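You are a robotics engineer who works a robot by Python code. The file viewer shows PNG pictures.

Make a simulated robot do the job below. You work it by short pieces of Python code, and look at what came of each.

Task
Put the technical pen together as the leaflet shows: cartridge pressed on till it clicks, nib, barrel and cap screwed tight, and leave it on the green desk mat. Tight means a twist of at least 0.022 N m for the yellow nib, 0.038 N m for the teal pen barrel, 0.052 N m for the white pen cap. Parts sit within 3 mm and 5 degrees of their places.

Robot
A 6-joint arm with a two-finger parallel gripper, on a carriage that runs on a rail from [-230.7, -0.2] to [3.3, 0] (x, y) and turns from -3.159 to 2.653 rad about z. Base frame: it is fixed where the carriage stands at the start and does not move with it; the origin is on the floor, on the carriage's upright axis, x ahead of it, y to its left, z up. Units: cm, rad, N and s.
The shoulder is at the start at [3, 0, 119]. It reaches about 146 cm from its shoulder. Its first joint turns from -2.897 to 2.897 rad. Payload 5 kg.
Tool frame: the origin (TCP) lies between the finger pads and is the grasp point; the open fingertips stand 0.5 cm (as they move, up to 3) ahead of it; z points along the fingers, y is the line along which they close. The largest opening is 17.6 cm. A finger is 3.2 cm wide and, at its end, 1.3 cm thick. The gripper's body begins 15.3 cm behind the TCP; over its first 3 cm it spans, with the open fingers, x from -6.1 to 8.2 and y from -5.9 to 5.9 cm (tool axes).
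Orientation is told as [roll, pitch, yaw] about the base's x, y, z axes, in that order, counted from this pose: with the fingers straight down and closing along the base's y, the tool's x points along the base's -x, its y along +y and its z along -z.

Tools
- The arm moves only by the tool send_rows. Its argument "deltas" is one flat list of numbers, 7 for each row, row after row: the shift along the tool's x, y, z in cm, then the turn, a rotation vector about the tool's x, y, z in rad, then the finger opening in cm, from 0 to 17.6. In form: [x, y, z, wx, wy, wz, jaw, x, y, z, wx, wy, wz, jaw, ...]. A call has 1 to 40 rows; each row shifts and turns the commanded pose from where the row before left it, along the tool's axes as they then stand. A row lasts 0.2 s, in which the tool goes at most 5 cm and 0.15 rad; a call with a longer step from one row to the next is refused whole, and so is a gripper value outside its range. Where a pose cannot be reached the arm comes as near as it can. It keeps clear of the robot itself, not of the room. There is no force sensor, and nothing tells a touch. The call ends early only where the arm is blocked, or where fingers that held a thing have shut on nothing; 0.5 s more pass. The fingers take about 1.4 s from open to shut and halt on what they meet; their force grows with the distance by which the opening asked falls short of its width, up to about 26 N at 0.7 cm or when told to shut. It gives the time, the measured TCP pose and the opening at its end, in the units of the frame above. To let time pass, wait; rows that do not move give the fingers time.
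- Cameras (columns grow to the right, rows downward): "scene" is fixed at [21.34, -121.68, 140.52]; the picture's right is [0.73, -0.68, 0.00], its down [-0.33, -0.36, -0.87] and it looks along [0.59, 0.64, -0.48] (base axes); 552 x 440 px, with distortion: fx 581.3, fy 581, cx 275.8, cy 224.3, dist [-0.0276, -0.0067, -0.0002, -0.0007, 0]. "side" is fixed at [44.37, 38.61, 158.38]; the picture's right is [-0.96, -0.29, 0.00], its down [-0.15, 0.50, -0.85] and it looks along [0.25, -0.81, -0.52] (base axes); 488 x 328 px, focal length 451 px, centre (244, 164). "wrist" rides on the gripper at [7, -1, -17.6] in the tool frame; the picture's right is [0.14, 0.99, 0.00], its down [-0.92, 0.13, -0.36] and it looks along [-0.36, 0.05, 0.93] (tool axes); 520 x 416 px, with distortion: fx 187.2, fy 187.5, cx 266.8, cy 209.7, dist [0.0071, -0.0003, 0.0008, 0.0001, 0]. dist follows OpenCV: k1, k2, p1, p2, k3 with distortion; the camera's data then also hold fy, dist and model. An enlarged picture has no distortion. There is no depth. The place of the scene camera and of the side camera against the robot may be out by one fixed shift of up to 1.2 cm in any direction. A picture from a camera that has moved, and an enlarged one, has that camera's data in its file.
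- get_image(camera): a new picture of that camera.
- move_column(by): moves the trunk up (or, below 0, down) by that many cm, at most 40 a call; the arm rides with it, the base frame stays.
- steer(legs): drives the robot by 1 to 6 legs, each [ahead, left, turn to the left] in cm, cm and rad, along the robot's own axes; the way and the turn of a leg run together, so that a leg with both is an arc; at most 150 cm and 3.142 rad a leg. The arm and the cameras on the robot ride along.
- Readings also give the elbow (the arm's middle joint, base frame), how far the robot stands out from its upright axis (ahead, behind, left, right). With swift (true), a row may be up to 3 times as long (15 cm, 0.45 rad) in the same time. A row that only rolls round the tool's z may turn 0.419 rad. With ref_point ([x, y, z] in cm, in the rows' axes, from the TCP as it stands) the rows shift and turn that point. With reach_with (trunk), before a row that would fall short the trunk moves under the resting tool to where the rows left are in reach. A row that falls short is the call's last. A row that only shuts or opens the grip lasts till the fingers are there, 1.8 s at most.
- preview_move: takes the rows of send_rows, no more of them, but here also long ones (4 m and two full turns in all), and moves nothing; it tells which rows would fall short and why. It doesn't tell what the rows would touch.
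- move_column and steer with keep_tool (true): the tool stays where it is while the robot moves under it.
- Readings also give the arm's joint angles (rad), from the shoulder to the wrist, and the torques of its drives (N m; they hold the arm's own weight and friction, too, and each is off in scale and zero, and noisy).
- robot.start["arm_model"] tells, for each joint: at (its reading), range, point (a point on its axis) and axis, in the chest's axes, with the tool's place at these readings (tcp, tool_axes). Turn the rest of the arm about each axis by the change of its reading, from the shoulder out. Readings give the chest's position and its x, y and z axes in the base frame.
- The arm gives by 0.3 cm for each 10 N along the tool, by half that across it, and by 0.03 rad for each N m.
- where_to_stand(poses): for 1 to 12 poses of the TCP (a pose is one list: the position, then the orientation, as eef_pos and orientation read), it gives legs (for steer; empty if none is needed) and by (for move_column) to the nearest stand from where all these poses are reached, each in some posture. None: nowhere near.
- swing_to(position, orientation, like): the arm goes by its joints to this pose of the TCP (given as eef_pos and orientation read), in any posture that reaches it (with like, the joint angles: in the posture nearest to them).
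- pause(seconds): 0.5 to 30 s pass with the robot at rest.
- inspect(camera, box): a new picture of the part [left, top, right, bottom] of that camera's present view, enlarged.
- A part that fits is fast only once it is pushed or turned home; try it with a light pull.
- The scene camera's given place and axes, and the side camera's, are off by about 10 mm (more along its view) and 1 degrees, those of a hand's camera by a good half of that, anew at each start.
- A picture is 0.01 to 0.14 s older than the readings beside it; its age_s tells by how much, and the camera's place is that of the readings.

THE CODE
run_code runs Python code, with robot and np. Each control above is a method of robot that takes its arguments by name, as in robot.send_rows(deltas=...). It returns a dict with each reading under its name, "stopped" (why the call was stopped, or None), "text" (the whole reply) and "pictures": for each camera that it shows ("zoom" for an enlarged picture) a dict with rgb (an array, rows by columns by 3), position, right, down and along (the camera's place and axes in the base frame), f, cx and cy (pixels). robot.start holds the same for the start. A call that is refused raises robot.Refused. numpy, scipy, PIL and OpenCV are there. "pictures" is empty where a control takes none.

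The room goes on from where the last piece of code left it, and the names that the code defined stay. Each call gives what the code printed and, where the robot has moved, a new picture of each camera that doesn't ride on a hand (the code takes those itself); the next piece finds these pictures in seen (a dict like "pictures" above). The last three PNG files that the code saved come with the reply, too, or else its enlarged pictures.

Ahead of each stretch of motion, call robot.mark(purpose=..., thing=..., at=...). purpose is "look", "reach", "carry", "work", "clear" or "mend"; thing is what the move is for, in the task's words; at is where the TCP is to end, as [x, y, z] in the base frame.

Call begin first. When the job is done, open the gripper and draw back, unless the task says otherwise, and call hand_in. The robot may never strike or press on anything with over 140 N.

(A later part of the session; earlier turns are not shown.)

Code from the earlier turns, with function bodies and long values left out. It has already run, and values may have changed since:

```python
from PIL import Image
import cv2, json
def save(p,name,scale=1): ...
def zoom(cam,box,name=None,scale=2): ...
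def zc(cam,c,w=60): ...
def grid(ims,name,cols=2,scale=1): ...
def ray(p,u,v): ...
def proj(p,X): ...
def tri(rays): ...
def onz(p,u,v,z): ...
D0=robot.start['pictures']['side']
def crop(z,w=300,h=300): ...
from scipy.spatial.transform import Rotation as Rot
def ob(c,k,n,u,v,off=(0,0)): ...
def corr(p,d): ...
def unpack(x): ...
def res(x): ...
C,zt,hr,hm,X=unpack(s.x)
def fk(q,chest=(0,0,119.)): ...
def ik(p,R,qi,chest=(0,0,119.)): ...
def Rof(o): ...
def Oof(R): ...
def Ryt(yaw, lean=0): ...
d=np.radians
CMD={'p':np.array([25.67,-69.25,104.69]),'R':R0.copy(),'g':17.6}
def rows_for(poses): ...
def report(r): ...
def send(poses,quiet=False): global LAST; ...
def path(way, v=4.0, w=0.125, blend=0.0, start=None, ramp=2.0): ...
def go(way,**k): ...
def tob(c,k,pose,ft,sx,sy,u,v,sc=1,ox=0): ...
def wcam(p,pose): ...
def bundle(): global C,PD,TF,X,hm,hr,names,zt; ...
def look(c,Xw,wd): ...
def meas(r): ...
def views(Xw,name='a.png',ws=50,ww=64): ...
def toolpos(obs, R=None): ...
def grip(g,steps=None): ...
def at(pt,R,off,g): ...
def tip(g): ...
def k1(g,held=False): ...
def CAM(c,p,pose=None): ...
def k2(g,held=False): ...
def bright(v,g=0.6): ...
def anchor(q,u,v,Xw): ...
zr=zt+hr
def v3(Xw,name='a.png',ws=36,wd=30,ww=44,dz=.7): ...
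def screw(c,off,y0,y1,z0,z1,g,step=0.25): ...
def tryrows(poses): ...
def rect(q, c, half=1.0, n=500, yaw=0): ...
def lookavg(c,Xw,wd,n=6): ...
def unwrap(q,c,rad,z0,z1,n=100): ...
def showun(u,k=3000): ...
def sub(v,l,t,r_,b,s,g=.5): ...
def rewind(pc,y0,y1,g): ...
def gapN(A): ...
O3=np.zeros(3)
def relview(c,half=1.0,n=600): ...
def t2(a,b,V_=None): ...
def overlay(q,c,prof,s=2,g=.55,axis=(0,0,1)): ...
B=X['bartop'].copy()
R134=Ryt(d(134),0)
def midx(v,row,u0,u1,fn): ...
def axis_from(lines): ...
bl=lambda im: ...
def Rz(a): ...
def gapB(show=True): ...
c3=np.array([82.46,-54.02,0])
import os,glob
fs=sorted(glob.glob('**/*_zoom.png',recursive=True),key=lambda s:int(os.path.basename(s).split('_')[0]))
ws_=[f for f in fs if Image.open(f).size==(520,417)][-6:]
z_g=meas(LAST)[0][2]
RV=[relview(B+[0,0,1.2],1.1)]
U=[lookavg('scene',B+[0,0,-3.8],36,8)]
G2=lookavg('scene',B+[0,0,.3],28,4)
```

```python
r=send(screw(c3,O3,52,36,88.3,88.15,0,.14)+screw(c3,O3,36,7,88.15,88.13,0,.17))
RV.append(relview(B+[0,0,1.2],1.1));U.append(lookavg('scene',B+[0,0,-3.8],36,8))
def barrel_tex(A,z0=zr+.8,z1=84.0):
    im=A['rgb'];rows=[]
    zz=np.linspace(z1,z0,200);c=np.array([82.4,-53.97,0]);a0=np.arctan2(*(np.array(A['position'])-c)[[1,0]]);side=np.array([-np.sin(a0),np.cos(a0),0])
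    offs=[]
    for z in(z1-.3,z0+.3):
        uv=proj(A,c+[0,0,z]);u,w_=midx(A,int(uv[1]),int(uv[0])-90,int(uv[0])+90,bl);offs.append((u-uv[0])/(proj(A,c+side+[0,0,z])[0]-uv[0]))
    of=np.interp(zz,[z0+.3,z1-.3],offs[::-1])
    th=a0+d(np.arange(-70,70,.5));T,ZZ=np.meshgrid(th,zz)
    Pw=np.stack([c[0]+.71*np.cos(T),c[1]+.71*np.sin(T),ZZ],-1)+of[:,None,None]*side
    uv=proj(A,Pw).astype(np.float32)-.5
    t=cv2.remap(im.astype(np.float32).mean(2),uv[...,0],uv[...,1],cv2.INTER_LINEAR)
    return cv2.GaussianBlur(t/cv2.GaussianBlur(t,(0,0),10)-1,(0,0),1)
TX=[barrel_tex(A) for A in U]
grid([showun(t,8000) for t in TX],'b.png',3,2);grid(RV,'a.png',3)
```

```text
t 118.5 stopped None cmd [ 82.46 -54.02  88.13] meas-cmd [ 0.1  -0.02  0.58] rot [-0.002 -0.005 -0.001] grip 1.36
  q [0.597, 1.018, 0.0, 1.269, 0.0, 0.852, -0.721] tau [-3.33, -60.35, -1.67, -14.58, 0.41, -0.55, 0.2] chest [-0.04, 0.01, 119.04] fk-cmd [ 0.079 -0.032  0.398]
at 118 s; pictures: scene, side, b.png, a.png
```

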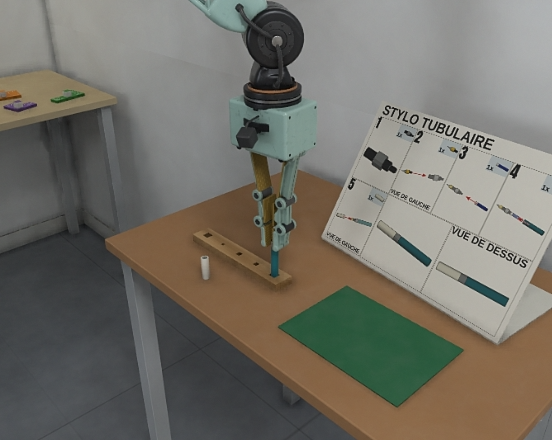

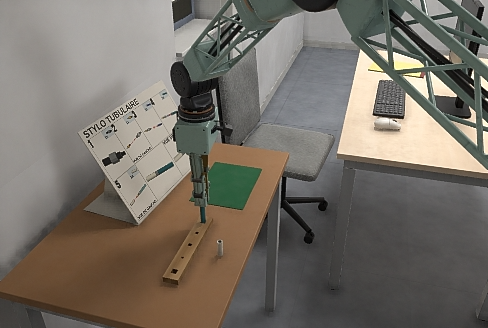

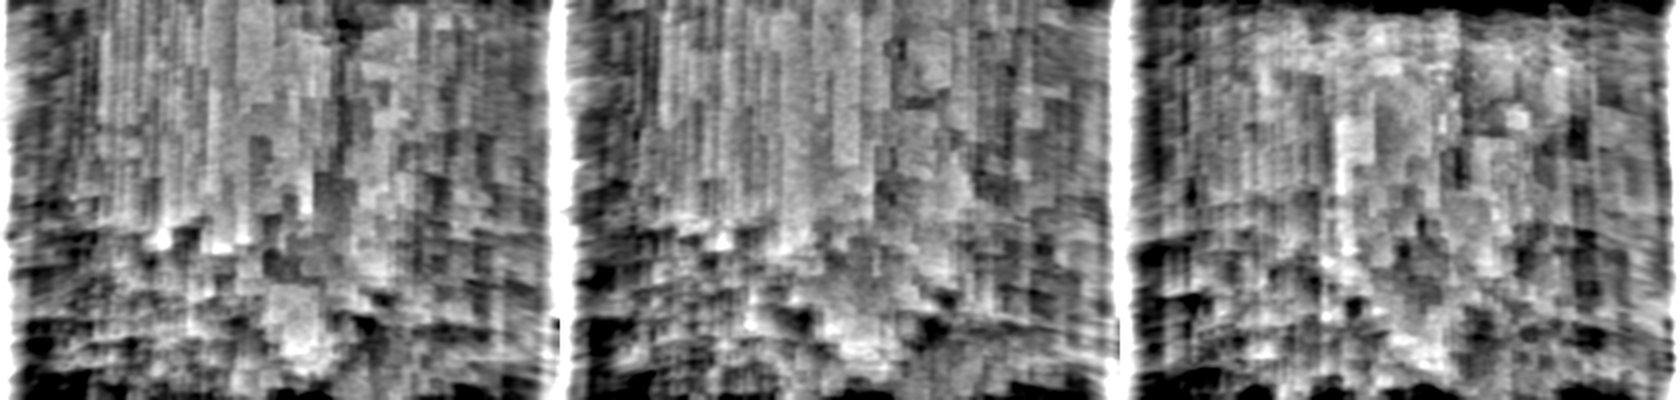

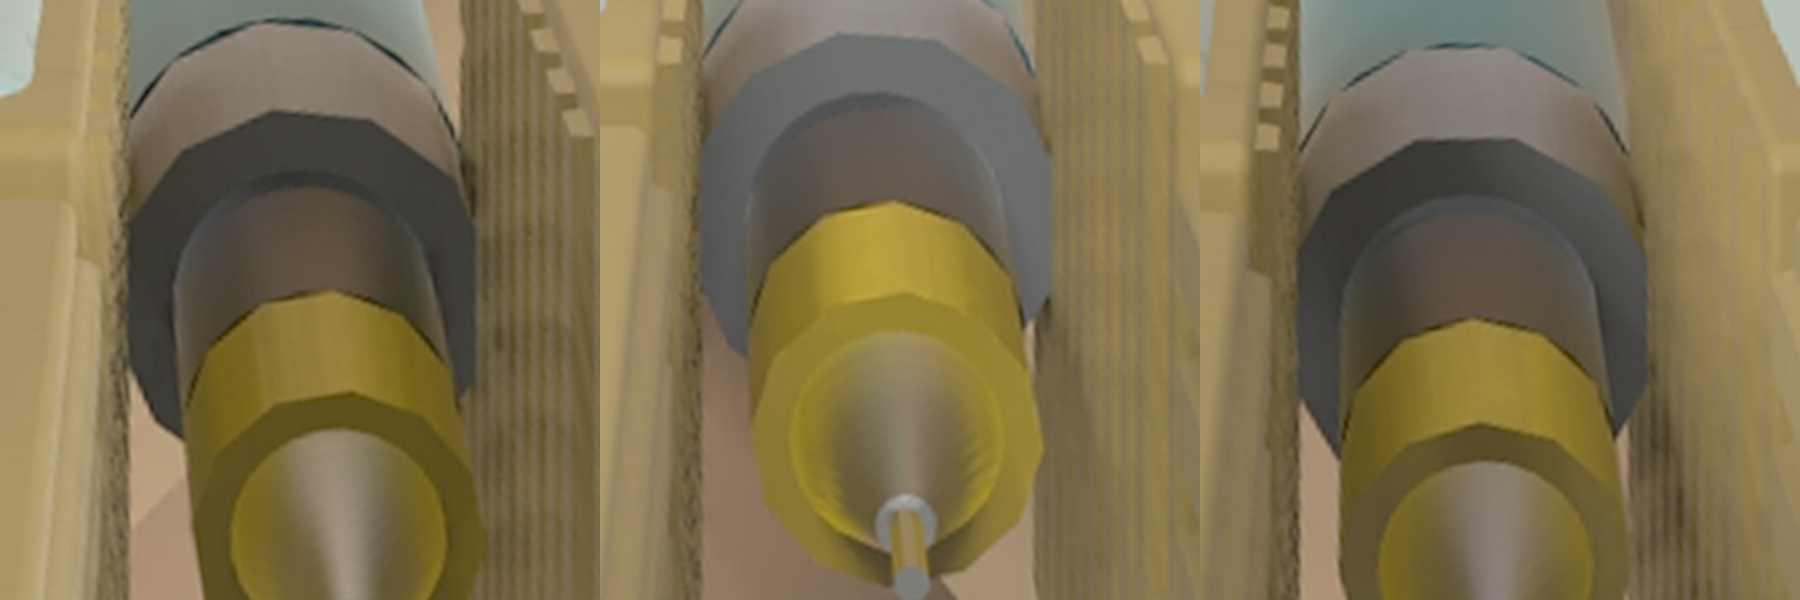

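```python
r=send(screw(c3,O3,7,-33,88.13,88.08,0,.17))
RV.append(relview(B+[0,0,1.2],1.1));U.append(lookavg('scene',B+[0,0,-3.8],36,8))
grid(RV[-2:],'a.png',2,1.4);grid([bright(u_) for u_ in U[1:]],'b.png',3)
```

```text
t 119.8 stopped None cmd [ 82.46 -54.02  88.08] meas-cmd [-0.05 -0.04  0.44] rot [-0.004 -0.004  0.007] grip 1.36
  q [0.597, 1.018, 0.0, 1.269, 0.0, 0.852, -0.028] tau [-3.35, -60.63, -1.19, -12.49, 0.61, 0.22, -0.09] chest [-0.04, 0.02, 119.04] fk-cmd [ 0.079 -0.03   0.448]
at 120 s; pictures: scene, side, a.png, b.png
```

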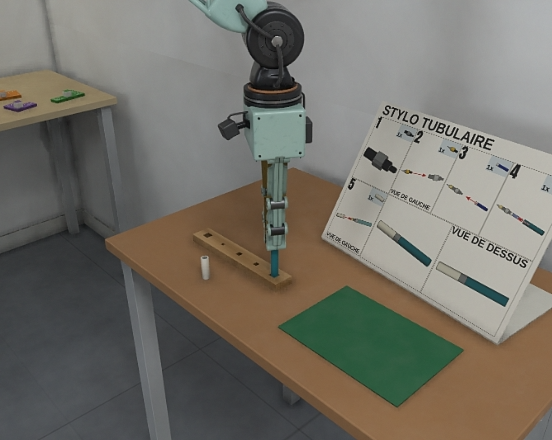

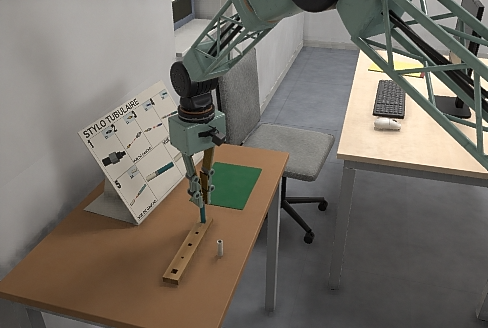

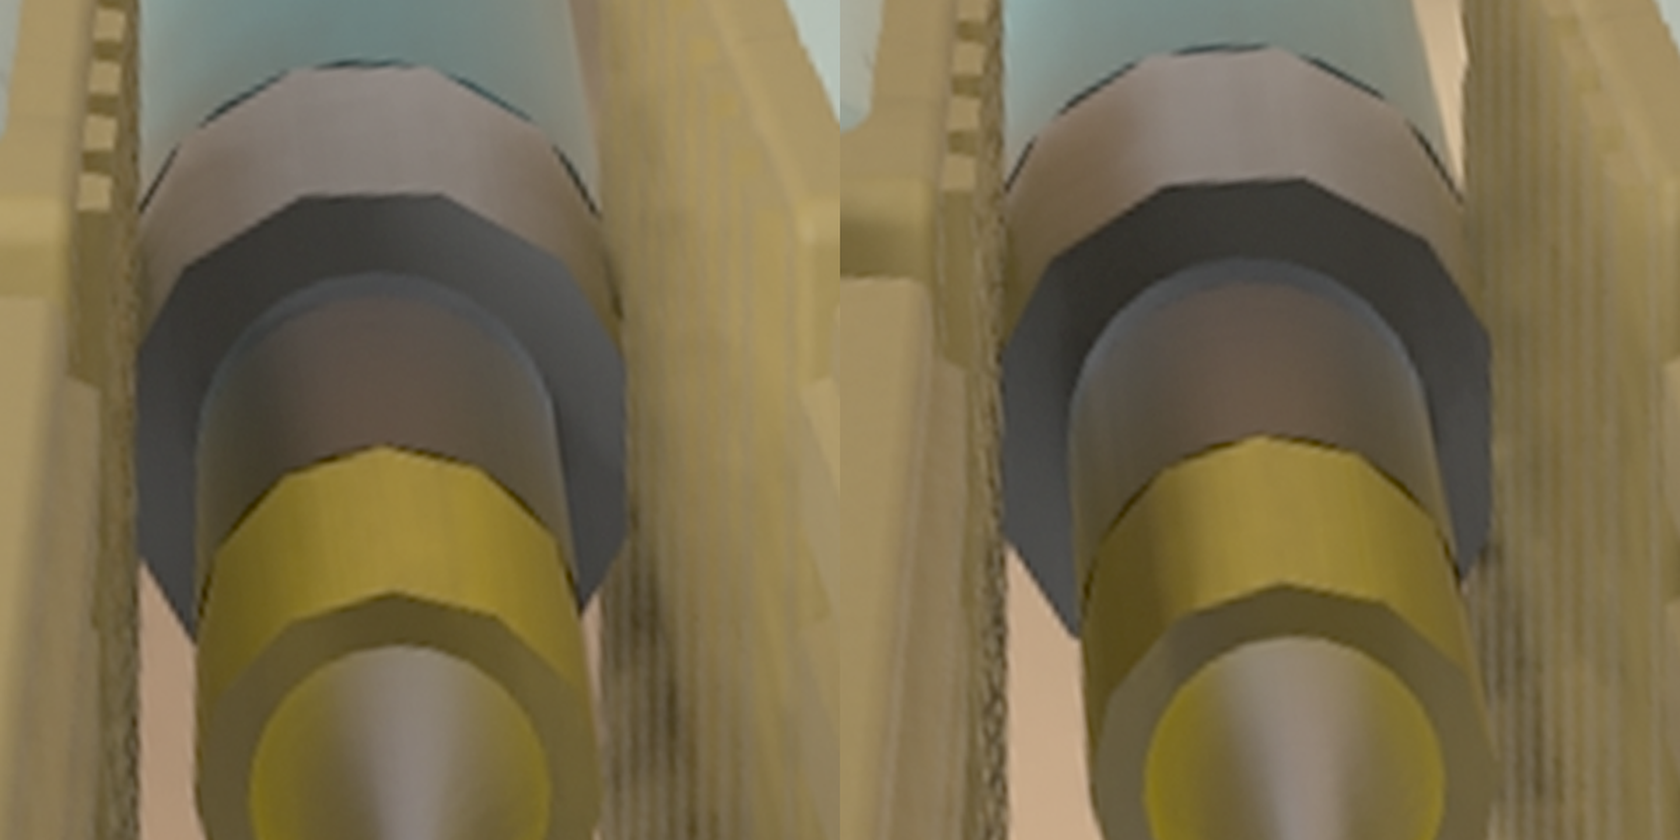

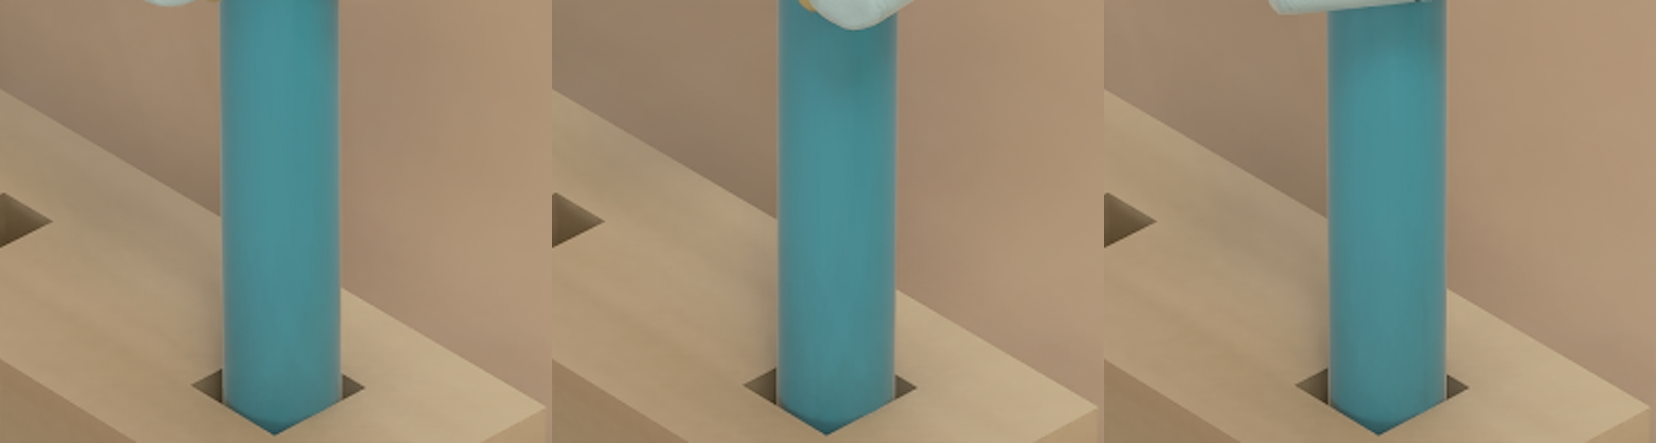

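```python
CP=X['capbot'].copy();CP[2]=zt;offK=np.array([0,0,1.5])
qn=np.array(LAST['joint angles'])
for az in(0,-15,-30):
    q=qn
    for f in(.3,.6,1): 
        R=Ryt(d(az),d(90*f));q,e=ik(CP+[0,0,2.4]-R@offK,R,q)
    print(az,'pick',R[:,2],R[:,0],q,round(e,3))
    for sg in(-1,1):
        q2=q
        for f in(.3,.6,1):
            R2=R@Rot.from_rotvec([0,0,sg*np.pi*f]).as_matrix();q2,e=ik(B+[0,0,7.4]-R2@offK,R2,q2)
        q3,e=ik(B+[0,0,3.5]-R2@offK,R2,q2)
        print('   place',q2,q3)
o,dd=ray(CAM('side',D0),337,153);print('other desk corner',o+dd*(75-o[2])/dd[2])
```

```text
0 pick [ 1.  0. -0.] [-0.  0. -1.] [ 0.882  1.377  0.     2.016 -0.898 -1.73  -0.196] 0.0
   place [ 0.88   1.179  0.     1.882 -0.882 -1.52  -3.08 ] [ 0.88   1.239  0.     1.847 -0.881 -1.535 -3.098]
   place [ 0.88   1.179  0.     1.882 -0.882 -1.52   3.204] [ 0.88   1.239  0.     1.847 -0.881 -1.535  3.185]
-15 pick [ 0.966 -0.259 -0.   ] [-0.  0. -1.] [ 0.753  1.398  0.     2.124 -0.523 -1.904 -0.186] 0.0
   place [ 0.776  1.168  0.     2.013 -0.515 -1.605 -3.161] [ 0.776  1.23   0.     1.976 -0.515 -1.627 -3.174]
   place [ 0.776  1.168  0.     2.013 -0.515 -1.605  3.122] [ 0.776  1.23   0.     1.976 -0.515 -1.627  3.11 ]
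-30 pick [ 0.866 -0.5   -0.   ] [-0.  0. -1.] [ 0.579  1.41   0.     2.168 -0.061 -2.007 -0.026] 0.0
   place [ 0.639  1.167  0.     2.073 -0.116 -1.669 -3.153] [ 0.639  1.23   0.     2.036 -0.116 -1.695 -3.156]
   place [ 0.639  1.167  0.     2.073 -0.116 -1.669  3.13 ] [ 0.639  1.23   0.     2.036 -0.116 -1.695  3.127]
other desk corner [  51.196 -111.652   75.   ]
at 120 s; pictures: none, as the robot has not moved
```

```python
offK=np.array([0,0,2.15])
Rpick=Ryt(0,d(90));qp,e=ik(CP+[0,0,2.15]-Rpick@offK,Rpick,[0.882,1.377,0,2.016,-0.898,-1.73,-0.196]);print(qp)
def Rpl(az): return Ryt(d(az),d(90))@Rot.from_rotvec([0,0,-np.pi]).as_matrix()
for az in(20,30,40,48):
    for h in(8,3.6):
        q2,e=ik(B+[0,0,h]-Rpl(az)@offK,Rpl(az),[.9,1.2,0,1.6,-1.3,-1.5,-3.0]);print(az,h,q2,round(e,3))
```

```text
[ 0.891  1.382  0.     2.021 -0.908 -1.734 -0.205]
20 8 [ 0.962  1.216  0.     1.628 -1.322 -1.495 -2.853] 0.0
20 3.6 [ 0.962  1.279  0.     1.588 -1.32  -1.501 -2.876] 0.0
30 8 [ 0.974  1.258  0.     1.459 -1.504 -1.541 -2.718] 0.0
30 3.6 [ 0.974  1.319  0.     1.418 -1.504 -1.542 -2.738] 0.0
40 8 [ 0.973  1.314  0.     1.265 -1.656 -1.624 -2.582] 0.0
40 3.6 [ 0.973  1.375  0.     1.221 -1.657 -1.623 -2.598] 0.0
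48 8 [ 0.965  1.372  0.     1.087 -1.752 -1.716 -2.472] 0.0
48 3.6 [ 0.965  1.434  0.     1.037 -1.753 -1.714 -2.484] 0.0
at 120 s; pictures: none, as the robot has not moved
```

```python
pk=CP+[0,0,2.15]-Rpick@offK
robot.mark(purpose='clear',thing='teal pen barrel',at=[78.5,-51.5,90.3])
Rq=CMD['R'].copy()
r=send([(c3+[0,0,88.7],Rq,0),(c3+[0,0,88.7],Rq,3.0)])
robot.mark(purpose='reach',thing='white pen cap',at=list(pk))
ps=path([((78.5,-51.45,90.3),Ryt(d(-31),d(9)),3.0),((69.8,-45.2,85.3),Ryt(d(-5),d(70)),3.0),((69.9,-44.22,80.6),Rpick,3.0)],v=2.5,blend=1)
print(len(ps),tryrows(ps))
r=send(ps)
V=views(CP+[-2.5,0,2.4],ws=76,ww=80)
```

```text
t 120.5 stopped None cmd [ 82.46 -54.02  88.7 ] meas-cmd [ 0.03  0.02 -0.44] rot [-0.003 -0.004  0.004] grip 2.96
  q [0.597, 1.016, 0.0, 1.278, 0.002, 0.845, -0.026] tau [-3.91, -76.49, -1.75, -19.31, 0.57, -0.17, 0.26] chest [-0.14, -0.01, 118.98] fk-cmd [-0.103  0.154 -0.385]
17 would fall short: row 6, 11, 12, 13, 14, 15, 16 (row 6: the arm can't take that pose from this posture; short by 0.4 cm and 0.035 rad; another posture of the arm reaches the last pose; with reach_with the robot looks for a place from which the rows are in reach)
t 123.0 stopped None cmd [ 69.9  -44.22  80.6 ] meas-cmd [ 6.19 -5.55  8.04] rot [ 0.282  1.111 -0.353] grip 2.96
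  q [0.648, 0.827, 0.0, 1.874, 1.405, 0.134, -1.587] tau [-2.87, -61.94, -1.3, -13.2, 0.76, 0.01, -0.08] chest [-0.13, -0.01, 118.99] fk-cmd [ 6.23  -5.631  8.269]
at 123 s; pictures: scene, side, a.png
```

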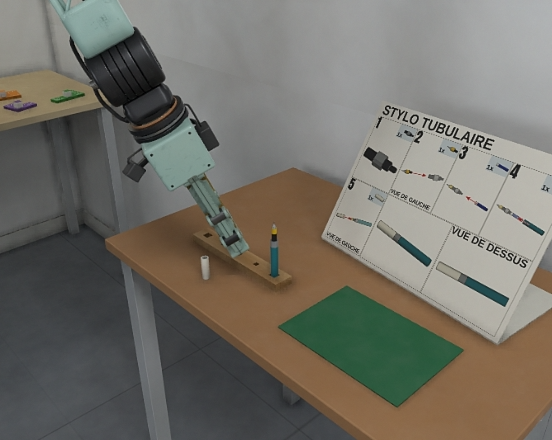

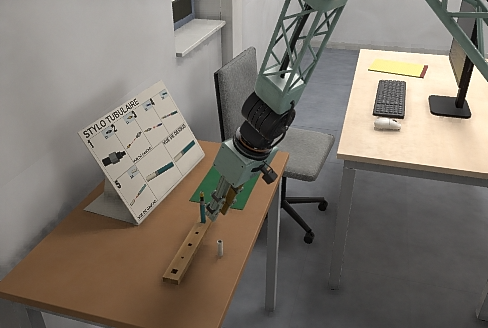

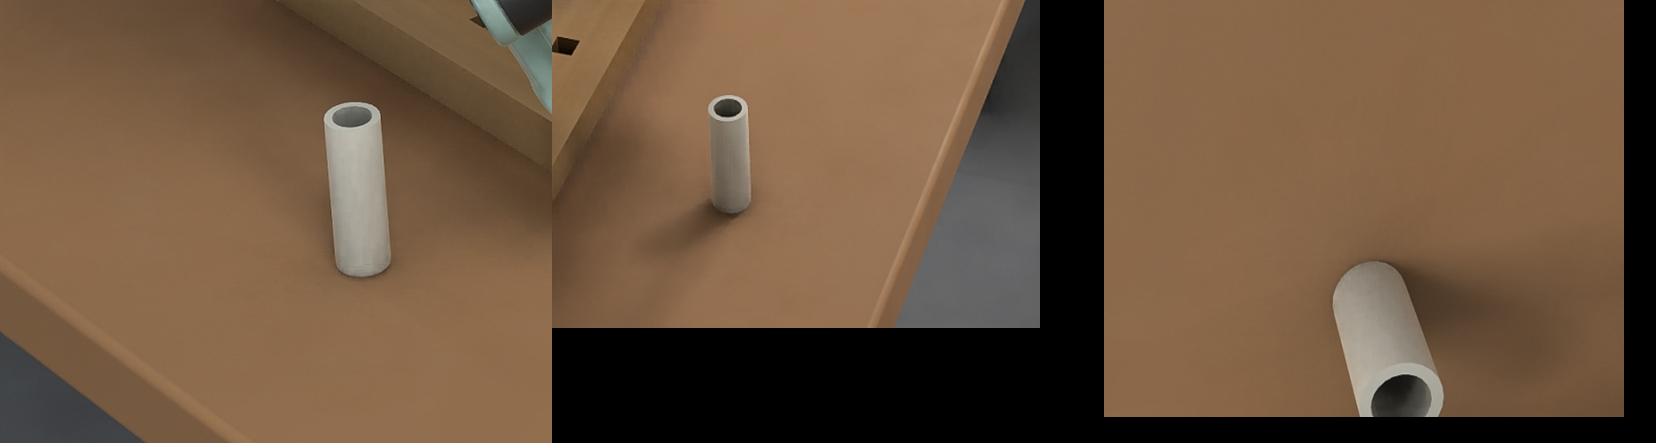

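```python
print(LAST['text'])
CMD['p'],CMD['R']=meas(LAST)
qn=np.array(LAST['joint angles'])
Rpick=Rpl(0);pre=np.array([69.7,-44.22,81.2])
qp,e=ik(pre,Rpick,[0.891,1.382,0,2.021,2.23,1.734,-0.205]);print(qp,e)
def Rdn(az): return Ryt(d(az),d(90))
print(ik(B+[0,0,8]-Rdn(30)@offK,Rdn(30),[.97,1.26,0,1.46,1.64,1.54,-2.7]))
def jpath(qa,qb,pw,Rend,gfun,w=.13,v=3.5):
    # orientation from a straight joint path, position along the waypoints pw (fractions, points)
    f=np.linspace(0,1,201);Rs=[fk(qa+(qb-qa)*s)[1] for s in f]
    e0=Rot.from_matrix(CMD['R']@Rs[0].T).as_rotvec();e1=Rot.from_matrix(Rend@Rs[-1].T).as_rotvec()
    Rs=[(Rot.from_rotvec(e0*(1-s)+e1*s)*Rot.from_matrix(R)).as_matrix() for s,R in zip(f,Rs)]
    from scipy.interpolate import PchipInterpolator
    Pp=PchipInterpolator([a for a,b in pw],np.array([b for a,b in pw],float))(f)
    return path([(Pp[i],Rs[i],gfun(f[i])) for i in range(1,201)],v=v,w=w)
def jcheck(ps,q):
    out=[]
    for p,R,g in ps: q,e=ik(p,R,q);out.append(np.r_[q,e,p+R@[0,0,2.9]])
    return np.array(out)
ps=jpath(qn,qp,[(0,CMD['p']),(.7,(69.9,-45.2,86)),(1,pre)],Rpick,lambda f:3.0)
print(len(ps),tryrows(ps));print(jcheck(ps,qn))
```

```text
time_s: 123.0
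eef_pos: [76.09, -49.77, 88.64]
orientation: [0.05, -0.431, -0.447]
grip_width: 2.96
joint angles: [0.648, 0.827, 0.0, 1.874, 1.405, 0.134, -1.587]
joint torques: [-2.87, -61.94, -1.3, -13.2, 0.76, 0.01, -0.08]
elbow: [43.61, -30.72, 159.55]
out of reach, approached as far as the arm can: row 6 (row 6: the arm can't take that pose from this posture; short by 0.4 cm and 0.035 rad)
joints allow a turn about the tool's z of: [4.712, -1.571]
trunk travel left (down, up): [-15.7, 19.3]
robot x, y, heading: [-0.18, -0.26, 0.001]
stands out: [79.7, 253.7, 35.6, 54.6]
chest position: [-0.13, -0.01, 118.99]
chest axes: [[1.0, 0.0, 0.0], [0.0, 1.0, 0.0], [0.0, 0.0, 1.0]]
[ 0.924  1.37   0.     2.062  2.197  1.744 -0.234] 4.33845237639506e-14
(array([ 0.974,  1.258,  0.   ,  1.459,  1.637,  1.541, -2.718]), np.float64(2.189637749498223e-14))
25 every row is in reach
[[  0.655   0.829   0.      1.87    1.339   0.155  -1.501   0.     77.122 -50.062  86.12 ]
 [  0.676   0.831   0.      1.862   1.244   0.217  -1.348   0.     76.698 -49.638  86.104]
 [  0.704   0.836   0.      1.852   1.199   0.299  -1.224   0.     76.163 -49.092  86.079]
 [  0.731   0.844   0.      1.844   1.191   0.377  -1.135   0.     75.661 -48.567  86.052]
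 [  0.758   0.855   0.      1.838   1.202   0.451  -1.062   0.     75.192 -48.065  86.022]
 [  0.784   0.867   0.      1.834   1.223   0.522  -0.999   0.     74.757 -47.588  85.987]
 [  0.809   0.881   0.      1.832   1.251   0.589  -0.943   0.     74.358 -47.136  85.949]
 [  0.833   0.897   0.      1.834   1.285   0.653  -0.89    0.     73.994 -46.712  85.905]
 [  0.856   0.914   0.      1.837   1.324   0.715  -0.842   0.     73.666 -46.317  85.856]
 [  0.878   0.932   0.      1.844   1.366   0.774  -0.796   0.     73.376 -45.952  85.8  ]
 [  0.898   0.952   0.      1.853   1.411   0.832  -0.752   0.     73.123 -45.617  85.737]
 [  0.917   0.972   0.      1.864   1.459   0.889  -0.711   0.     72.909 -45.315  85.664]
 [  0.934   0.994   0.      1.878   1.51    0.945  -0.672   0.     72.733 -45.044  85.583]
 [  0.949   1.017   0.      1.894   1.563   1.002  -0.635   0.     72.597 -44.807  85.49 ]
 [  0.962   1.042   0.      1.912   1.618   1.059  -0.598   0.     72.503 -44.603  85.385]
 [  0.973   1.068   0.      1.931   1.675   1.118  -0.563   0.     72.45  -44.434  85.268]
 [  0.98    1.095   0.      1.952   1.734   1.18   -0.528   0.     72.441 -44.298  85.137]
 [  0.985   1.124   0.      1.973   1.794   1.244  -0.492   0.     72.474 -44.195  84.979]
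 [  0.986   1.156   0.      1.994   1.857   1.313  -0.457   0.     72.512 -44.124  84.67 ]
 [  0.983   1.193   0.      2.013   1.92    1.388  -0.422   0.     72.544 -44.084  84.195]
 [  0.976   1.233   0.      2.03    1.985   1.468  -0.383   0.     72.569 -44.074  83.579]
 [  0.965   1.277   0.      2.045   2.052   1.555  -0.341   0.     72.587 -44.093  82.851]
 [  0.947   1.323   0.      2.055   2.122   1.647  -0.292   0.     72.597 -44.143  82.044]
 [  0.93    1.358   0.      2.061   2.178   1.719  -0.249   0.     72.6   -44.198  81.411]
 [  0.924   1.37    0.      2.062   2.197   1.744  -0.234   0.     72.6   -44.22   81.2  ]]
at 123 s; pictures: scene, side
```

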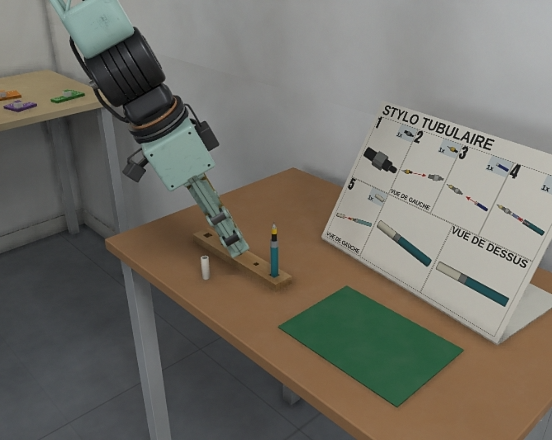

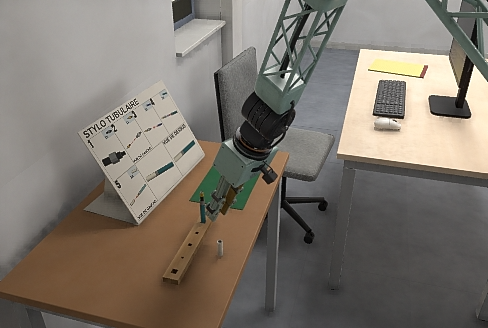

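```python
pre=np.array([69.3,-44.22,81.3])
ps=jpath(qn,qp,[(0,CMD['p']),(.7,(69.5,-45.2,86)),(1,pre)],Rpick,lambda f:3.0)
def safe(ps):
    t=tryrows(ps)
    if 'every row' not in t: raise RuntimeError(t)
    return send(ps)
robot.mark(purpose='reach',thing='white pen cap',at=list(pk))
r=safe(ps)
V=views(CP+[-2.8,0,3],ws=76,ww=80)
```

```text
t 128.3 stopped None cmd [ 69.3  -44.22  81.3 ] meas-cmd [ 0.1  -0.08 -0.09] rot [ 0.004 -0.     0.001] grip 2.96
  q [0.93, 1.368, 0.0, 2.065, 2.189, 1.744, -0.232] tau [-3.11, -64.06, -2.66, -0.18, -0.23, 2.87, 0.13] chest [-0.12, -0.02, 118.99] fk-cmd [ 0.076 -0.081  0.053]
at 128 s; pictures: scene, side, a.png
```

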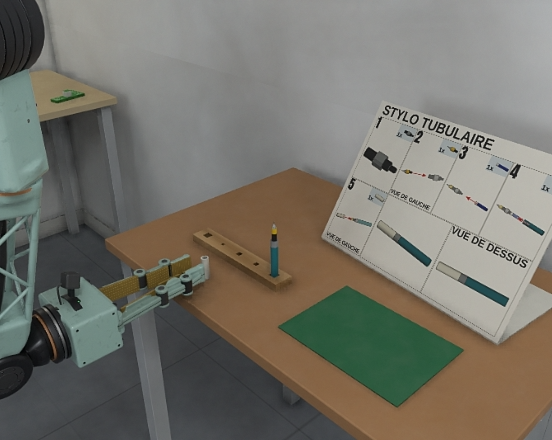

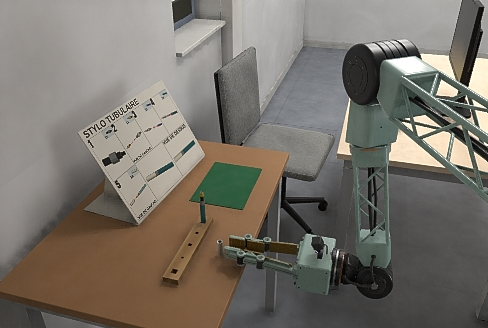

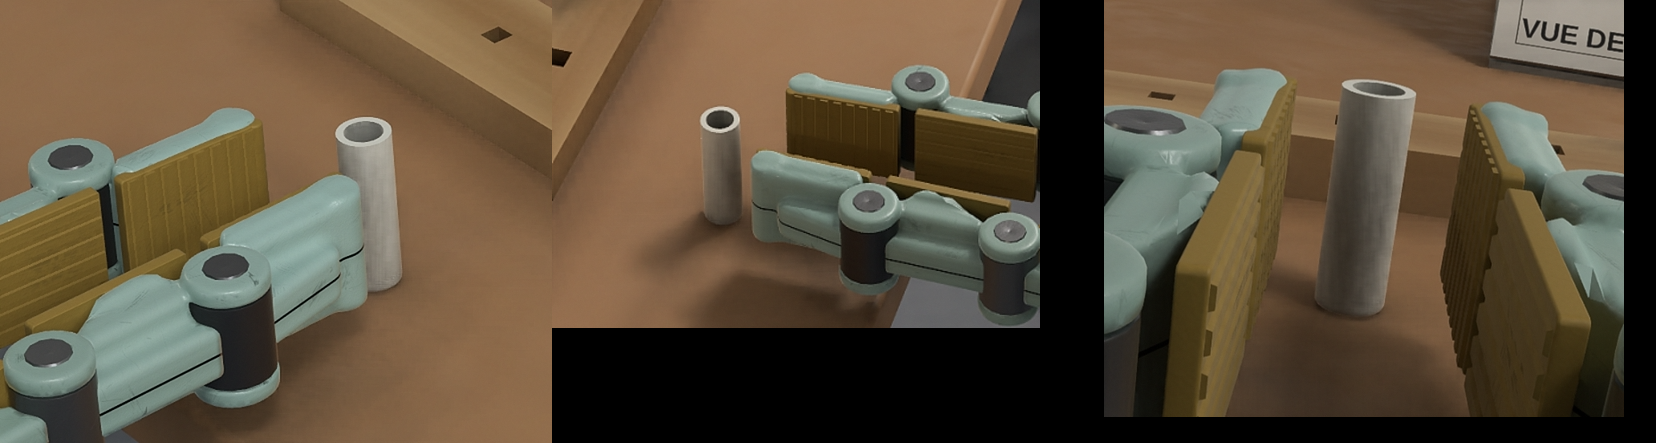

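```python
g=2.96
p,R=toolpos([(V[0],226,265,k1(g)),(V[0],70,155,k1(g)*[1,-1,1]),(V[1],921-552,81,k1(g)),(V[1],869.5-552,201,k1(g)*[1,-1,1])])
print(t2((363.5,132),(720,119.5))[0]-X['captop'])
e=p-CMD['p']
pk=CP+[0,0,2.15]-Rpick@offK-e
r=safe(path([(pk,Rpick,2.3)],v=1))
V=views(CP+[-1.8,0,2.6],ws=70,ww=80)
```

```text
tool-cmd [ 0.025 -0.031 -0.011] err [0.017 0.02  0.012 0.014]
[ 0.007 -0.007 -0.018]
t 129.7 stopped None cmd [ 72.006 -44.191  80.168] meas-cmd [ 0.234 -0.079  0.042] rot [ 0.005 -0.005  0.004] grip 2.26
  q [0.892, 1.384, 0.0, 2.016, 2.227, 1.735, -0.197] tau [-4.65, -65.53, -2.18, -1.19, -0.2, 2.87, -0.05] chest [-0.13, -0.01, 118.99] fk-cmd [ 0.076 -0.002 -0.02 ]
at 130 s; pictures: scene, side, a.png
```

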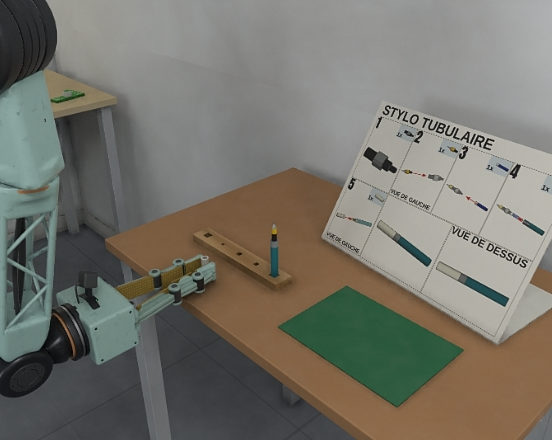

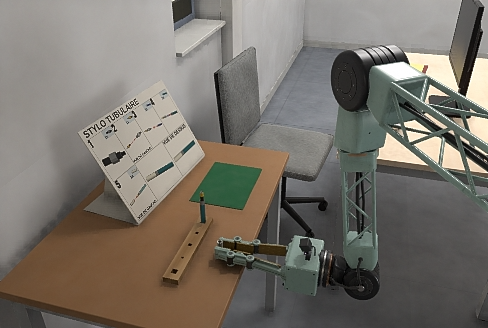

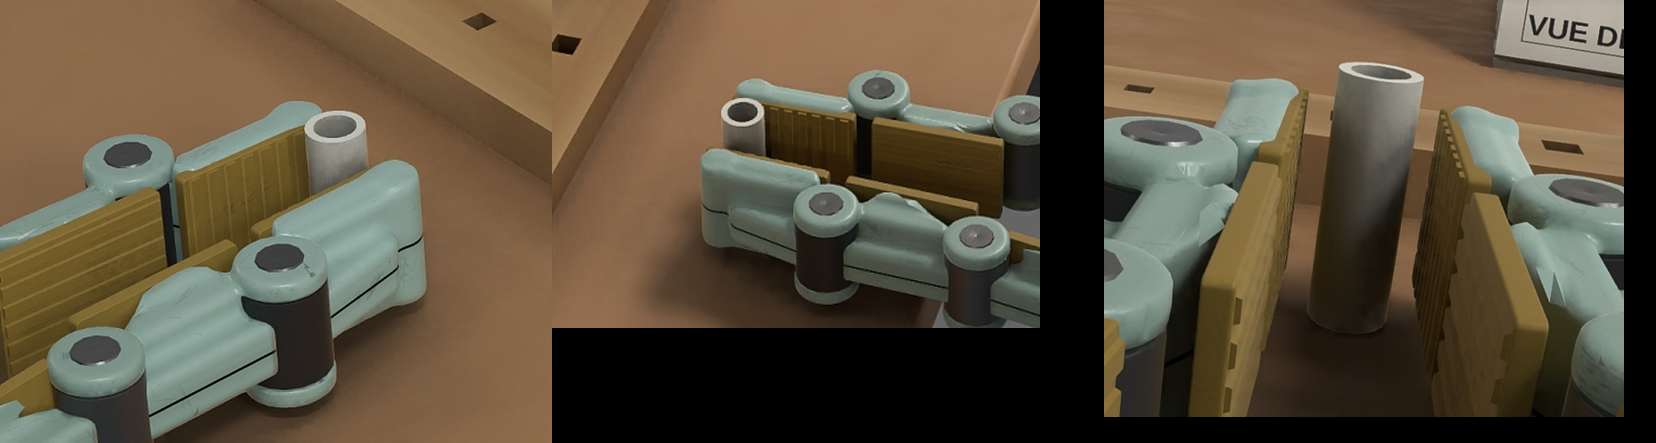

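```python
r=grip(0,[1.8])
V=views(CP+[-1.8,0,2.6],ws=70,ww=64)
```

```text
t 130.7 stopped None cmd [ 72.006 -44.191  80.168] meas-cmd [ 0.234 -0.069  0.032] rot [ 0.006 -0.005  0.007] grip 1.36
  q [0.892, 1.382, 0.0, 2.016, 2.227, 1.735, -0.197] tau [-3.99, -65.48, -2.06, -2.4, -0.12, 2.96, -0.05] chest [-0.13, -0.01, 118.98] fk-cmd [ 0.124 -0.062  0.125]
at 131 s; pictures: scene, side, a.png
```

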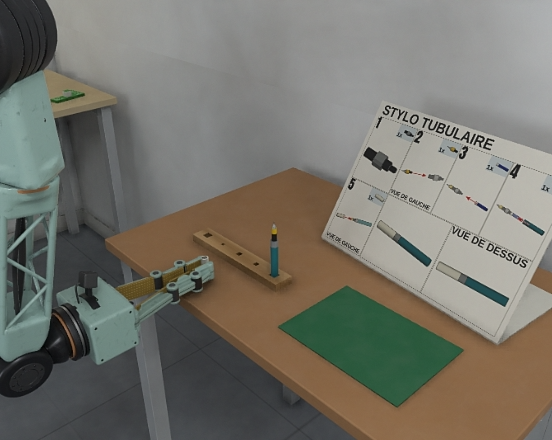

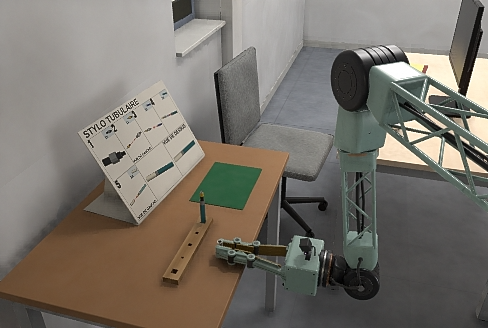

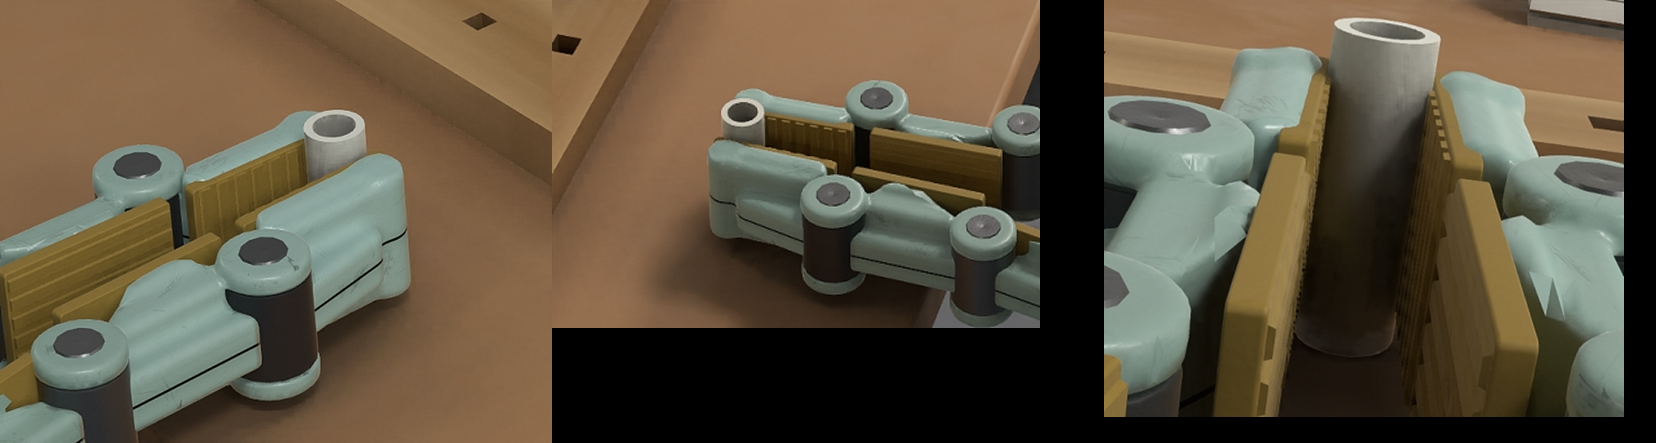

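```python
g=1.38
p,R=toolpos([(V[0],263,249.5,k1(g,1)),(V[0],137,163.5,k1(g,1)*[1,-1,1]),(V[1],877-552,98,k1(g,1)),(V[1],833.5-552,194,k1(g,1)*[1,-1,1])])
cm=t2((334.5,125.5),(743,112));print(cm[0]-X['captop'],cm[1])
mK=R.T@(cm[0]-p);print('mouth in tool',mK, 'axis',R.T@[0,0,1]);aK=R.T@[0,0,1.]
q=CAM('wrist',V[2]['raw'],(p,R));print(proj(q,cm[0]),(1387-1104,32))
V=[look('scene',B+[0,0,2.6],40),look('side',B+[0,0,2.6],32)];grid([bright(v) for v in V],'a.png',2,1.75)
```

```text
tool-cmd [ 0.09  -0.004  0.056] err [0.019 0.023 0.023 0.023]
[-0.012  0.006  0.008] 0.012
mouth in tool [2.188 0.023 2.085] axis [ 1.    -0.006  0.005]
[285.511  32.473] (283, 32)
at 131 s; pictures: a.png
```

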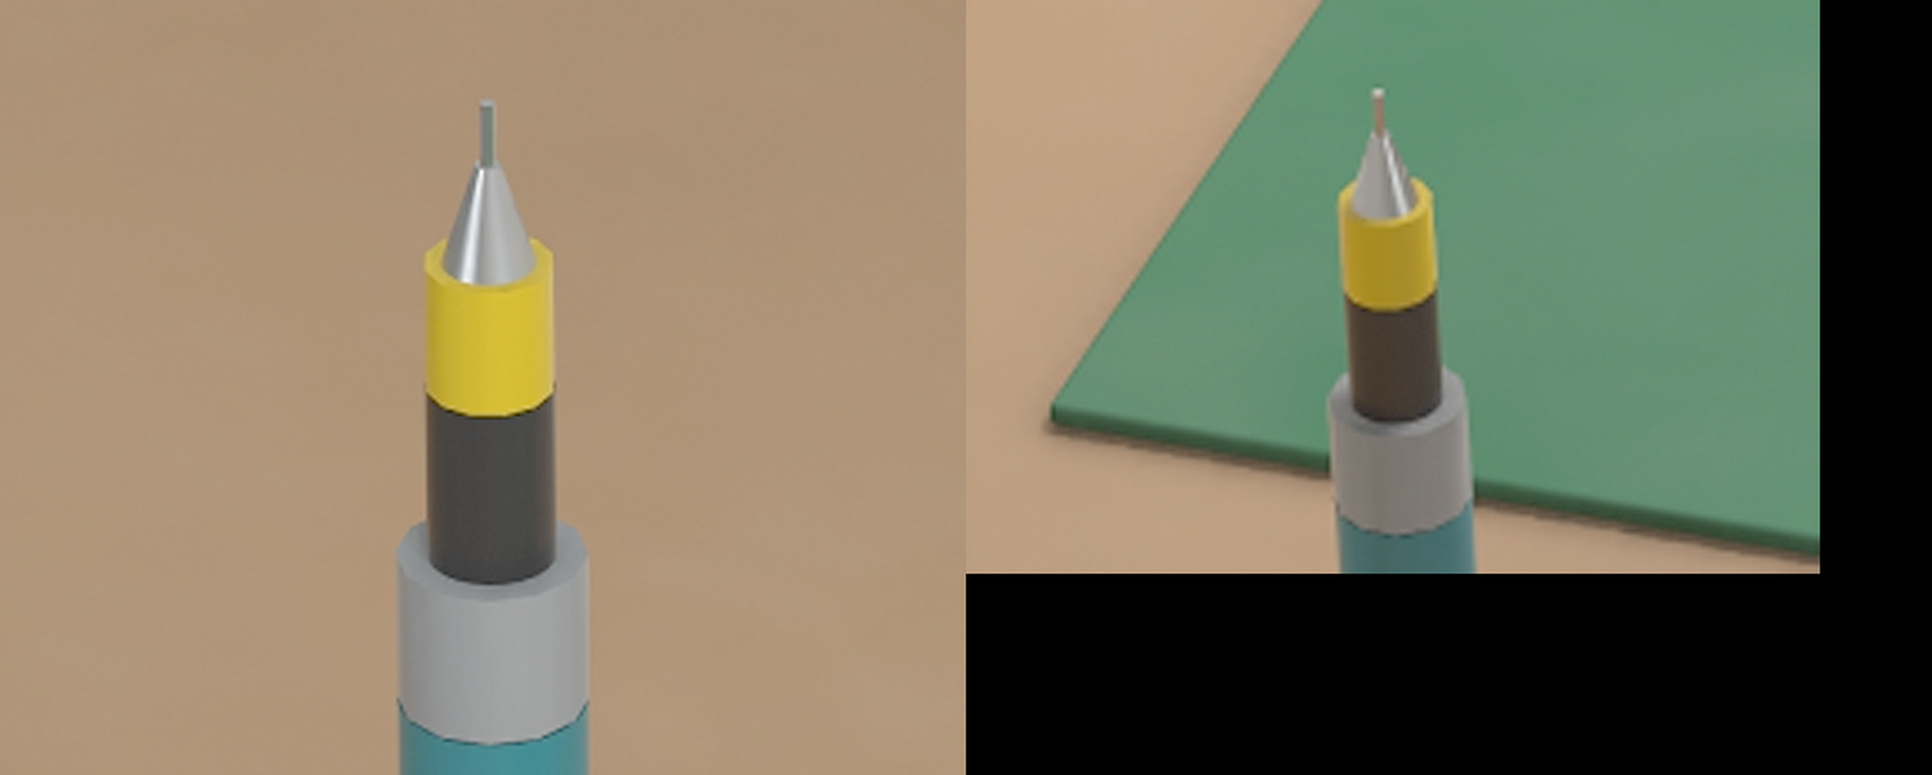

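```python
s_=1.75
NT=t2((487/s_,103/s_),(1377.5/s_,92/s_))[0];YT=t2((489/s_,261/s_),(1386/s_,196/s_))[0];CT=t2((492.5/s_,557/s_),(1396.5/s_,396/s_))[0]
print(NT-B,YT-B,CT-B)
up=(NT-np.array([82.4,-53.96,78.4]));up/=np.linalg.norm(up);print(up)
Rk=Rdn(30);Rk=Rot.from_rotvec(np.cross(Rk@aK,-up)).as_matrix()@Rk
from scipy.interpolate import PchipInterpolator
c0=CMD['p']+Rpick@offK;pend=NT+up*.45-Rk@mK;c1=pend+Rk@offK
f=np.linspace(0,1,121)[1:]
PP=PchipInterpolator([0,.15,.72,.9,1],np.array([c0,c0+[.1,-.2,3.2],[78.6,-52.6,93.6],c1+[-.3,-.1,.7],c1]))(f)
rl=PchipInterpolator([0,.04,.2,.7,.86,1],[0,0,.12,.87,1,1])(f)
ec=Rot.from_matrix(Rk@Rdn(30).T).as_rotvec()
way=[]
for pt,s in zip(PP,rl):
    R=Rot.from_rotvec(ec*s).as_matrix()@Rpl(30*s)@Rot.from_rotvec([0,0,-np.pi*s]).as_matrix();way.append((pt-R@offK,R,0))
ps=path(way,v=1.3,w=.14);print(len(ps));print(jcheck(ps,np.array(LAST['joint angles']))[::3])
robot.mark(purpose='carry',thing='white pen cap',at=list(CT+up*.3-Rk@mK))
r=safe(ps)
V=v3(NT+[0,0,1.2],ws=64,wd=56,ww=80,dz=-.6)
```

```text
[ 0.047 -0.028  4.933] [ 0.032 -0.051  3.659] [ 0.045 -0.046  1.195]
[ 0.004 -0.003  1.   ]
28
[[  0.891   1.377   0.      2.026   2.234   1.734  -0.205   0.     74.908 -44.193  80.49 ]
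 [  0.908   1.324   0.      2.037   2.18    1.697  -0.432   0.     75.018 -44.387  83.575]
 [  0.934   1.279   0.      2.006   2.093   1.64   -0.782   0.     75.369 -45.287  86.105]
 [  0.958   1.247   0.      1.955   2.006   1.593  -1.118   0.     75.841 -46.491  88.041]
 [  0.976   1.225   0.      1.892   1.92    1.558  -1.445   0.     76.391 -47.781  89.692]
 [  0.99    1.212   0.      1.818   1.837   1.536  -1.766   0.     77.032 -49.12   91.151]
 [  0.998   1.208   0.      1.734   1.757   1.527  -2.082   0.     77.811 -50.496  92.427]
 [  1.001   1.214   0.      1.636   1.685   1.53   -2.394   0.     78.886 -51.906  93.433]
 [  0.989   1.239   0.      1.51    1.631   1.538  -2.683   0.     81.275 -53.221  93.869]
 [  0.973   1.261   0.      1.455   1.635   1.534  -2.707   0.     83.188 -53.621  93.283]]
t 136.9 stopped None cmd [ 80.677 -55.071  93.303] meas-cmd [ 0.063  0.071 -0.033] rot [ 0.005 -0.     0.   ] grip 1.36
  q [0.972, 1.262, 0.0, 1.459, 1.639, 1.536, -2.707] tau [-3.73, -75.02, -1.98, -13.95, 2.19, 2.81, 0.17] chest [-0.13, -0.01, 118.99] fk-cmd [-0.02   0.174 -0.09 ]
at 137 s; pictures: scene, side, a.png
```

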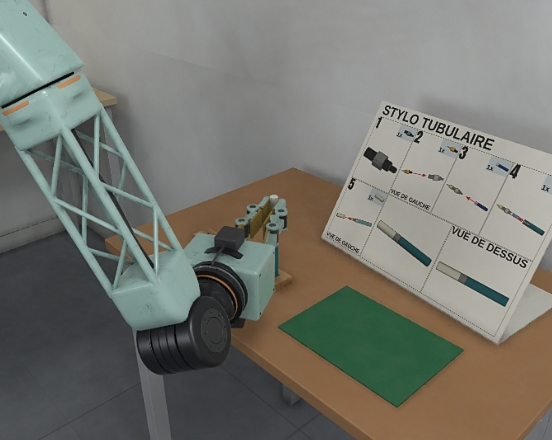

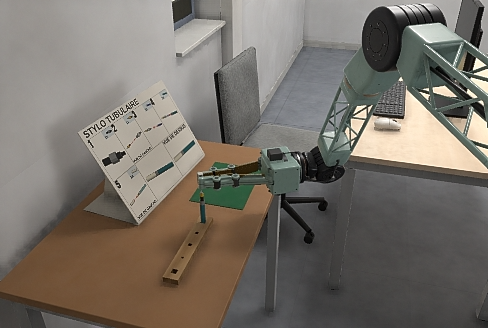

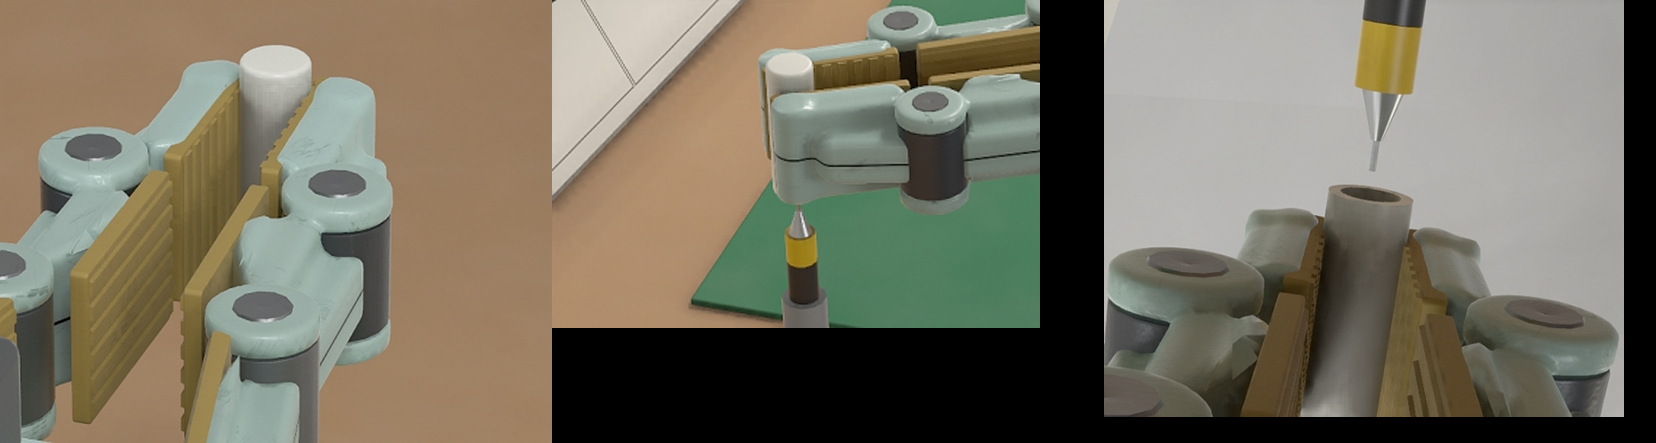

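```python
ct_=t2((275.7,60),(789.3,66));print(ct_[0]-(NT+up*4.85),ct_[1])
p1=CMD['p']-up*1.3+[-.02,-.04,0]
r=safe(path([(p1,Rk,0)],v=.6))
def capviews(h):
    V=[lookavg('scene',CT+up*(h+4.1),22,3),lookavg('side',CT+up*(h+2),40,3),lookavg('wrist',CT+up*h,36,3)];grid([bright(v,.8) for v in V],'a.png',3,1.18);return V
V=capviews(2.9)
```

```text
[ 0.017  0.016 -0.112] 0.024
t 138.1 stopped None cmd [ 80.652 -55.107  92.003] meas-cmd [0.158 0.047 0.037] rot [ 0.004  0.    -0.003] grip 1.36
  q [0.972, 1.279, 0.0, 1.442, 1.637, 1.536, -2.709] tau [-4.47, -76.04, -1.51, -14.03, 1.81, 3.01, 0.14] chest [-0.11, -0.02, 118.98] fk-cmd [0.117 0.053 0.096]
at 138 s; pictures: scene, side, a.png
```

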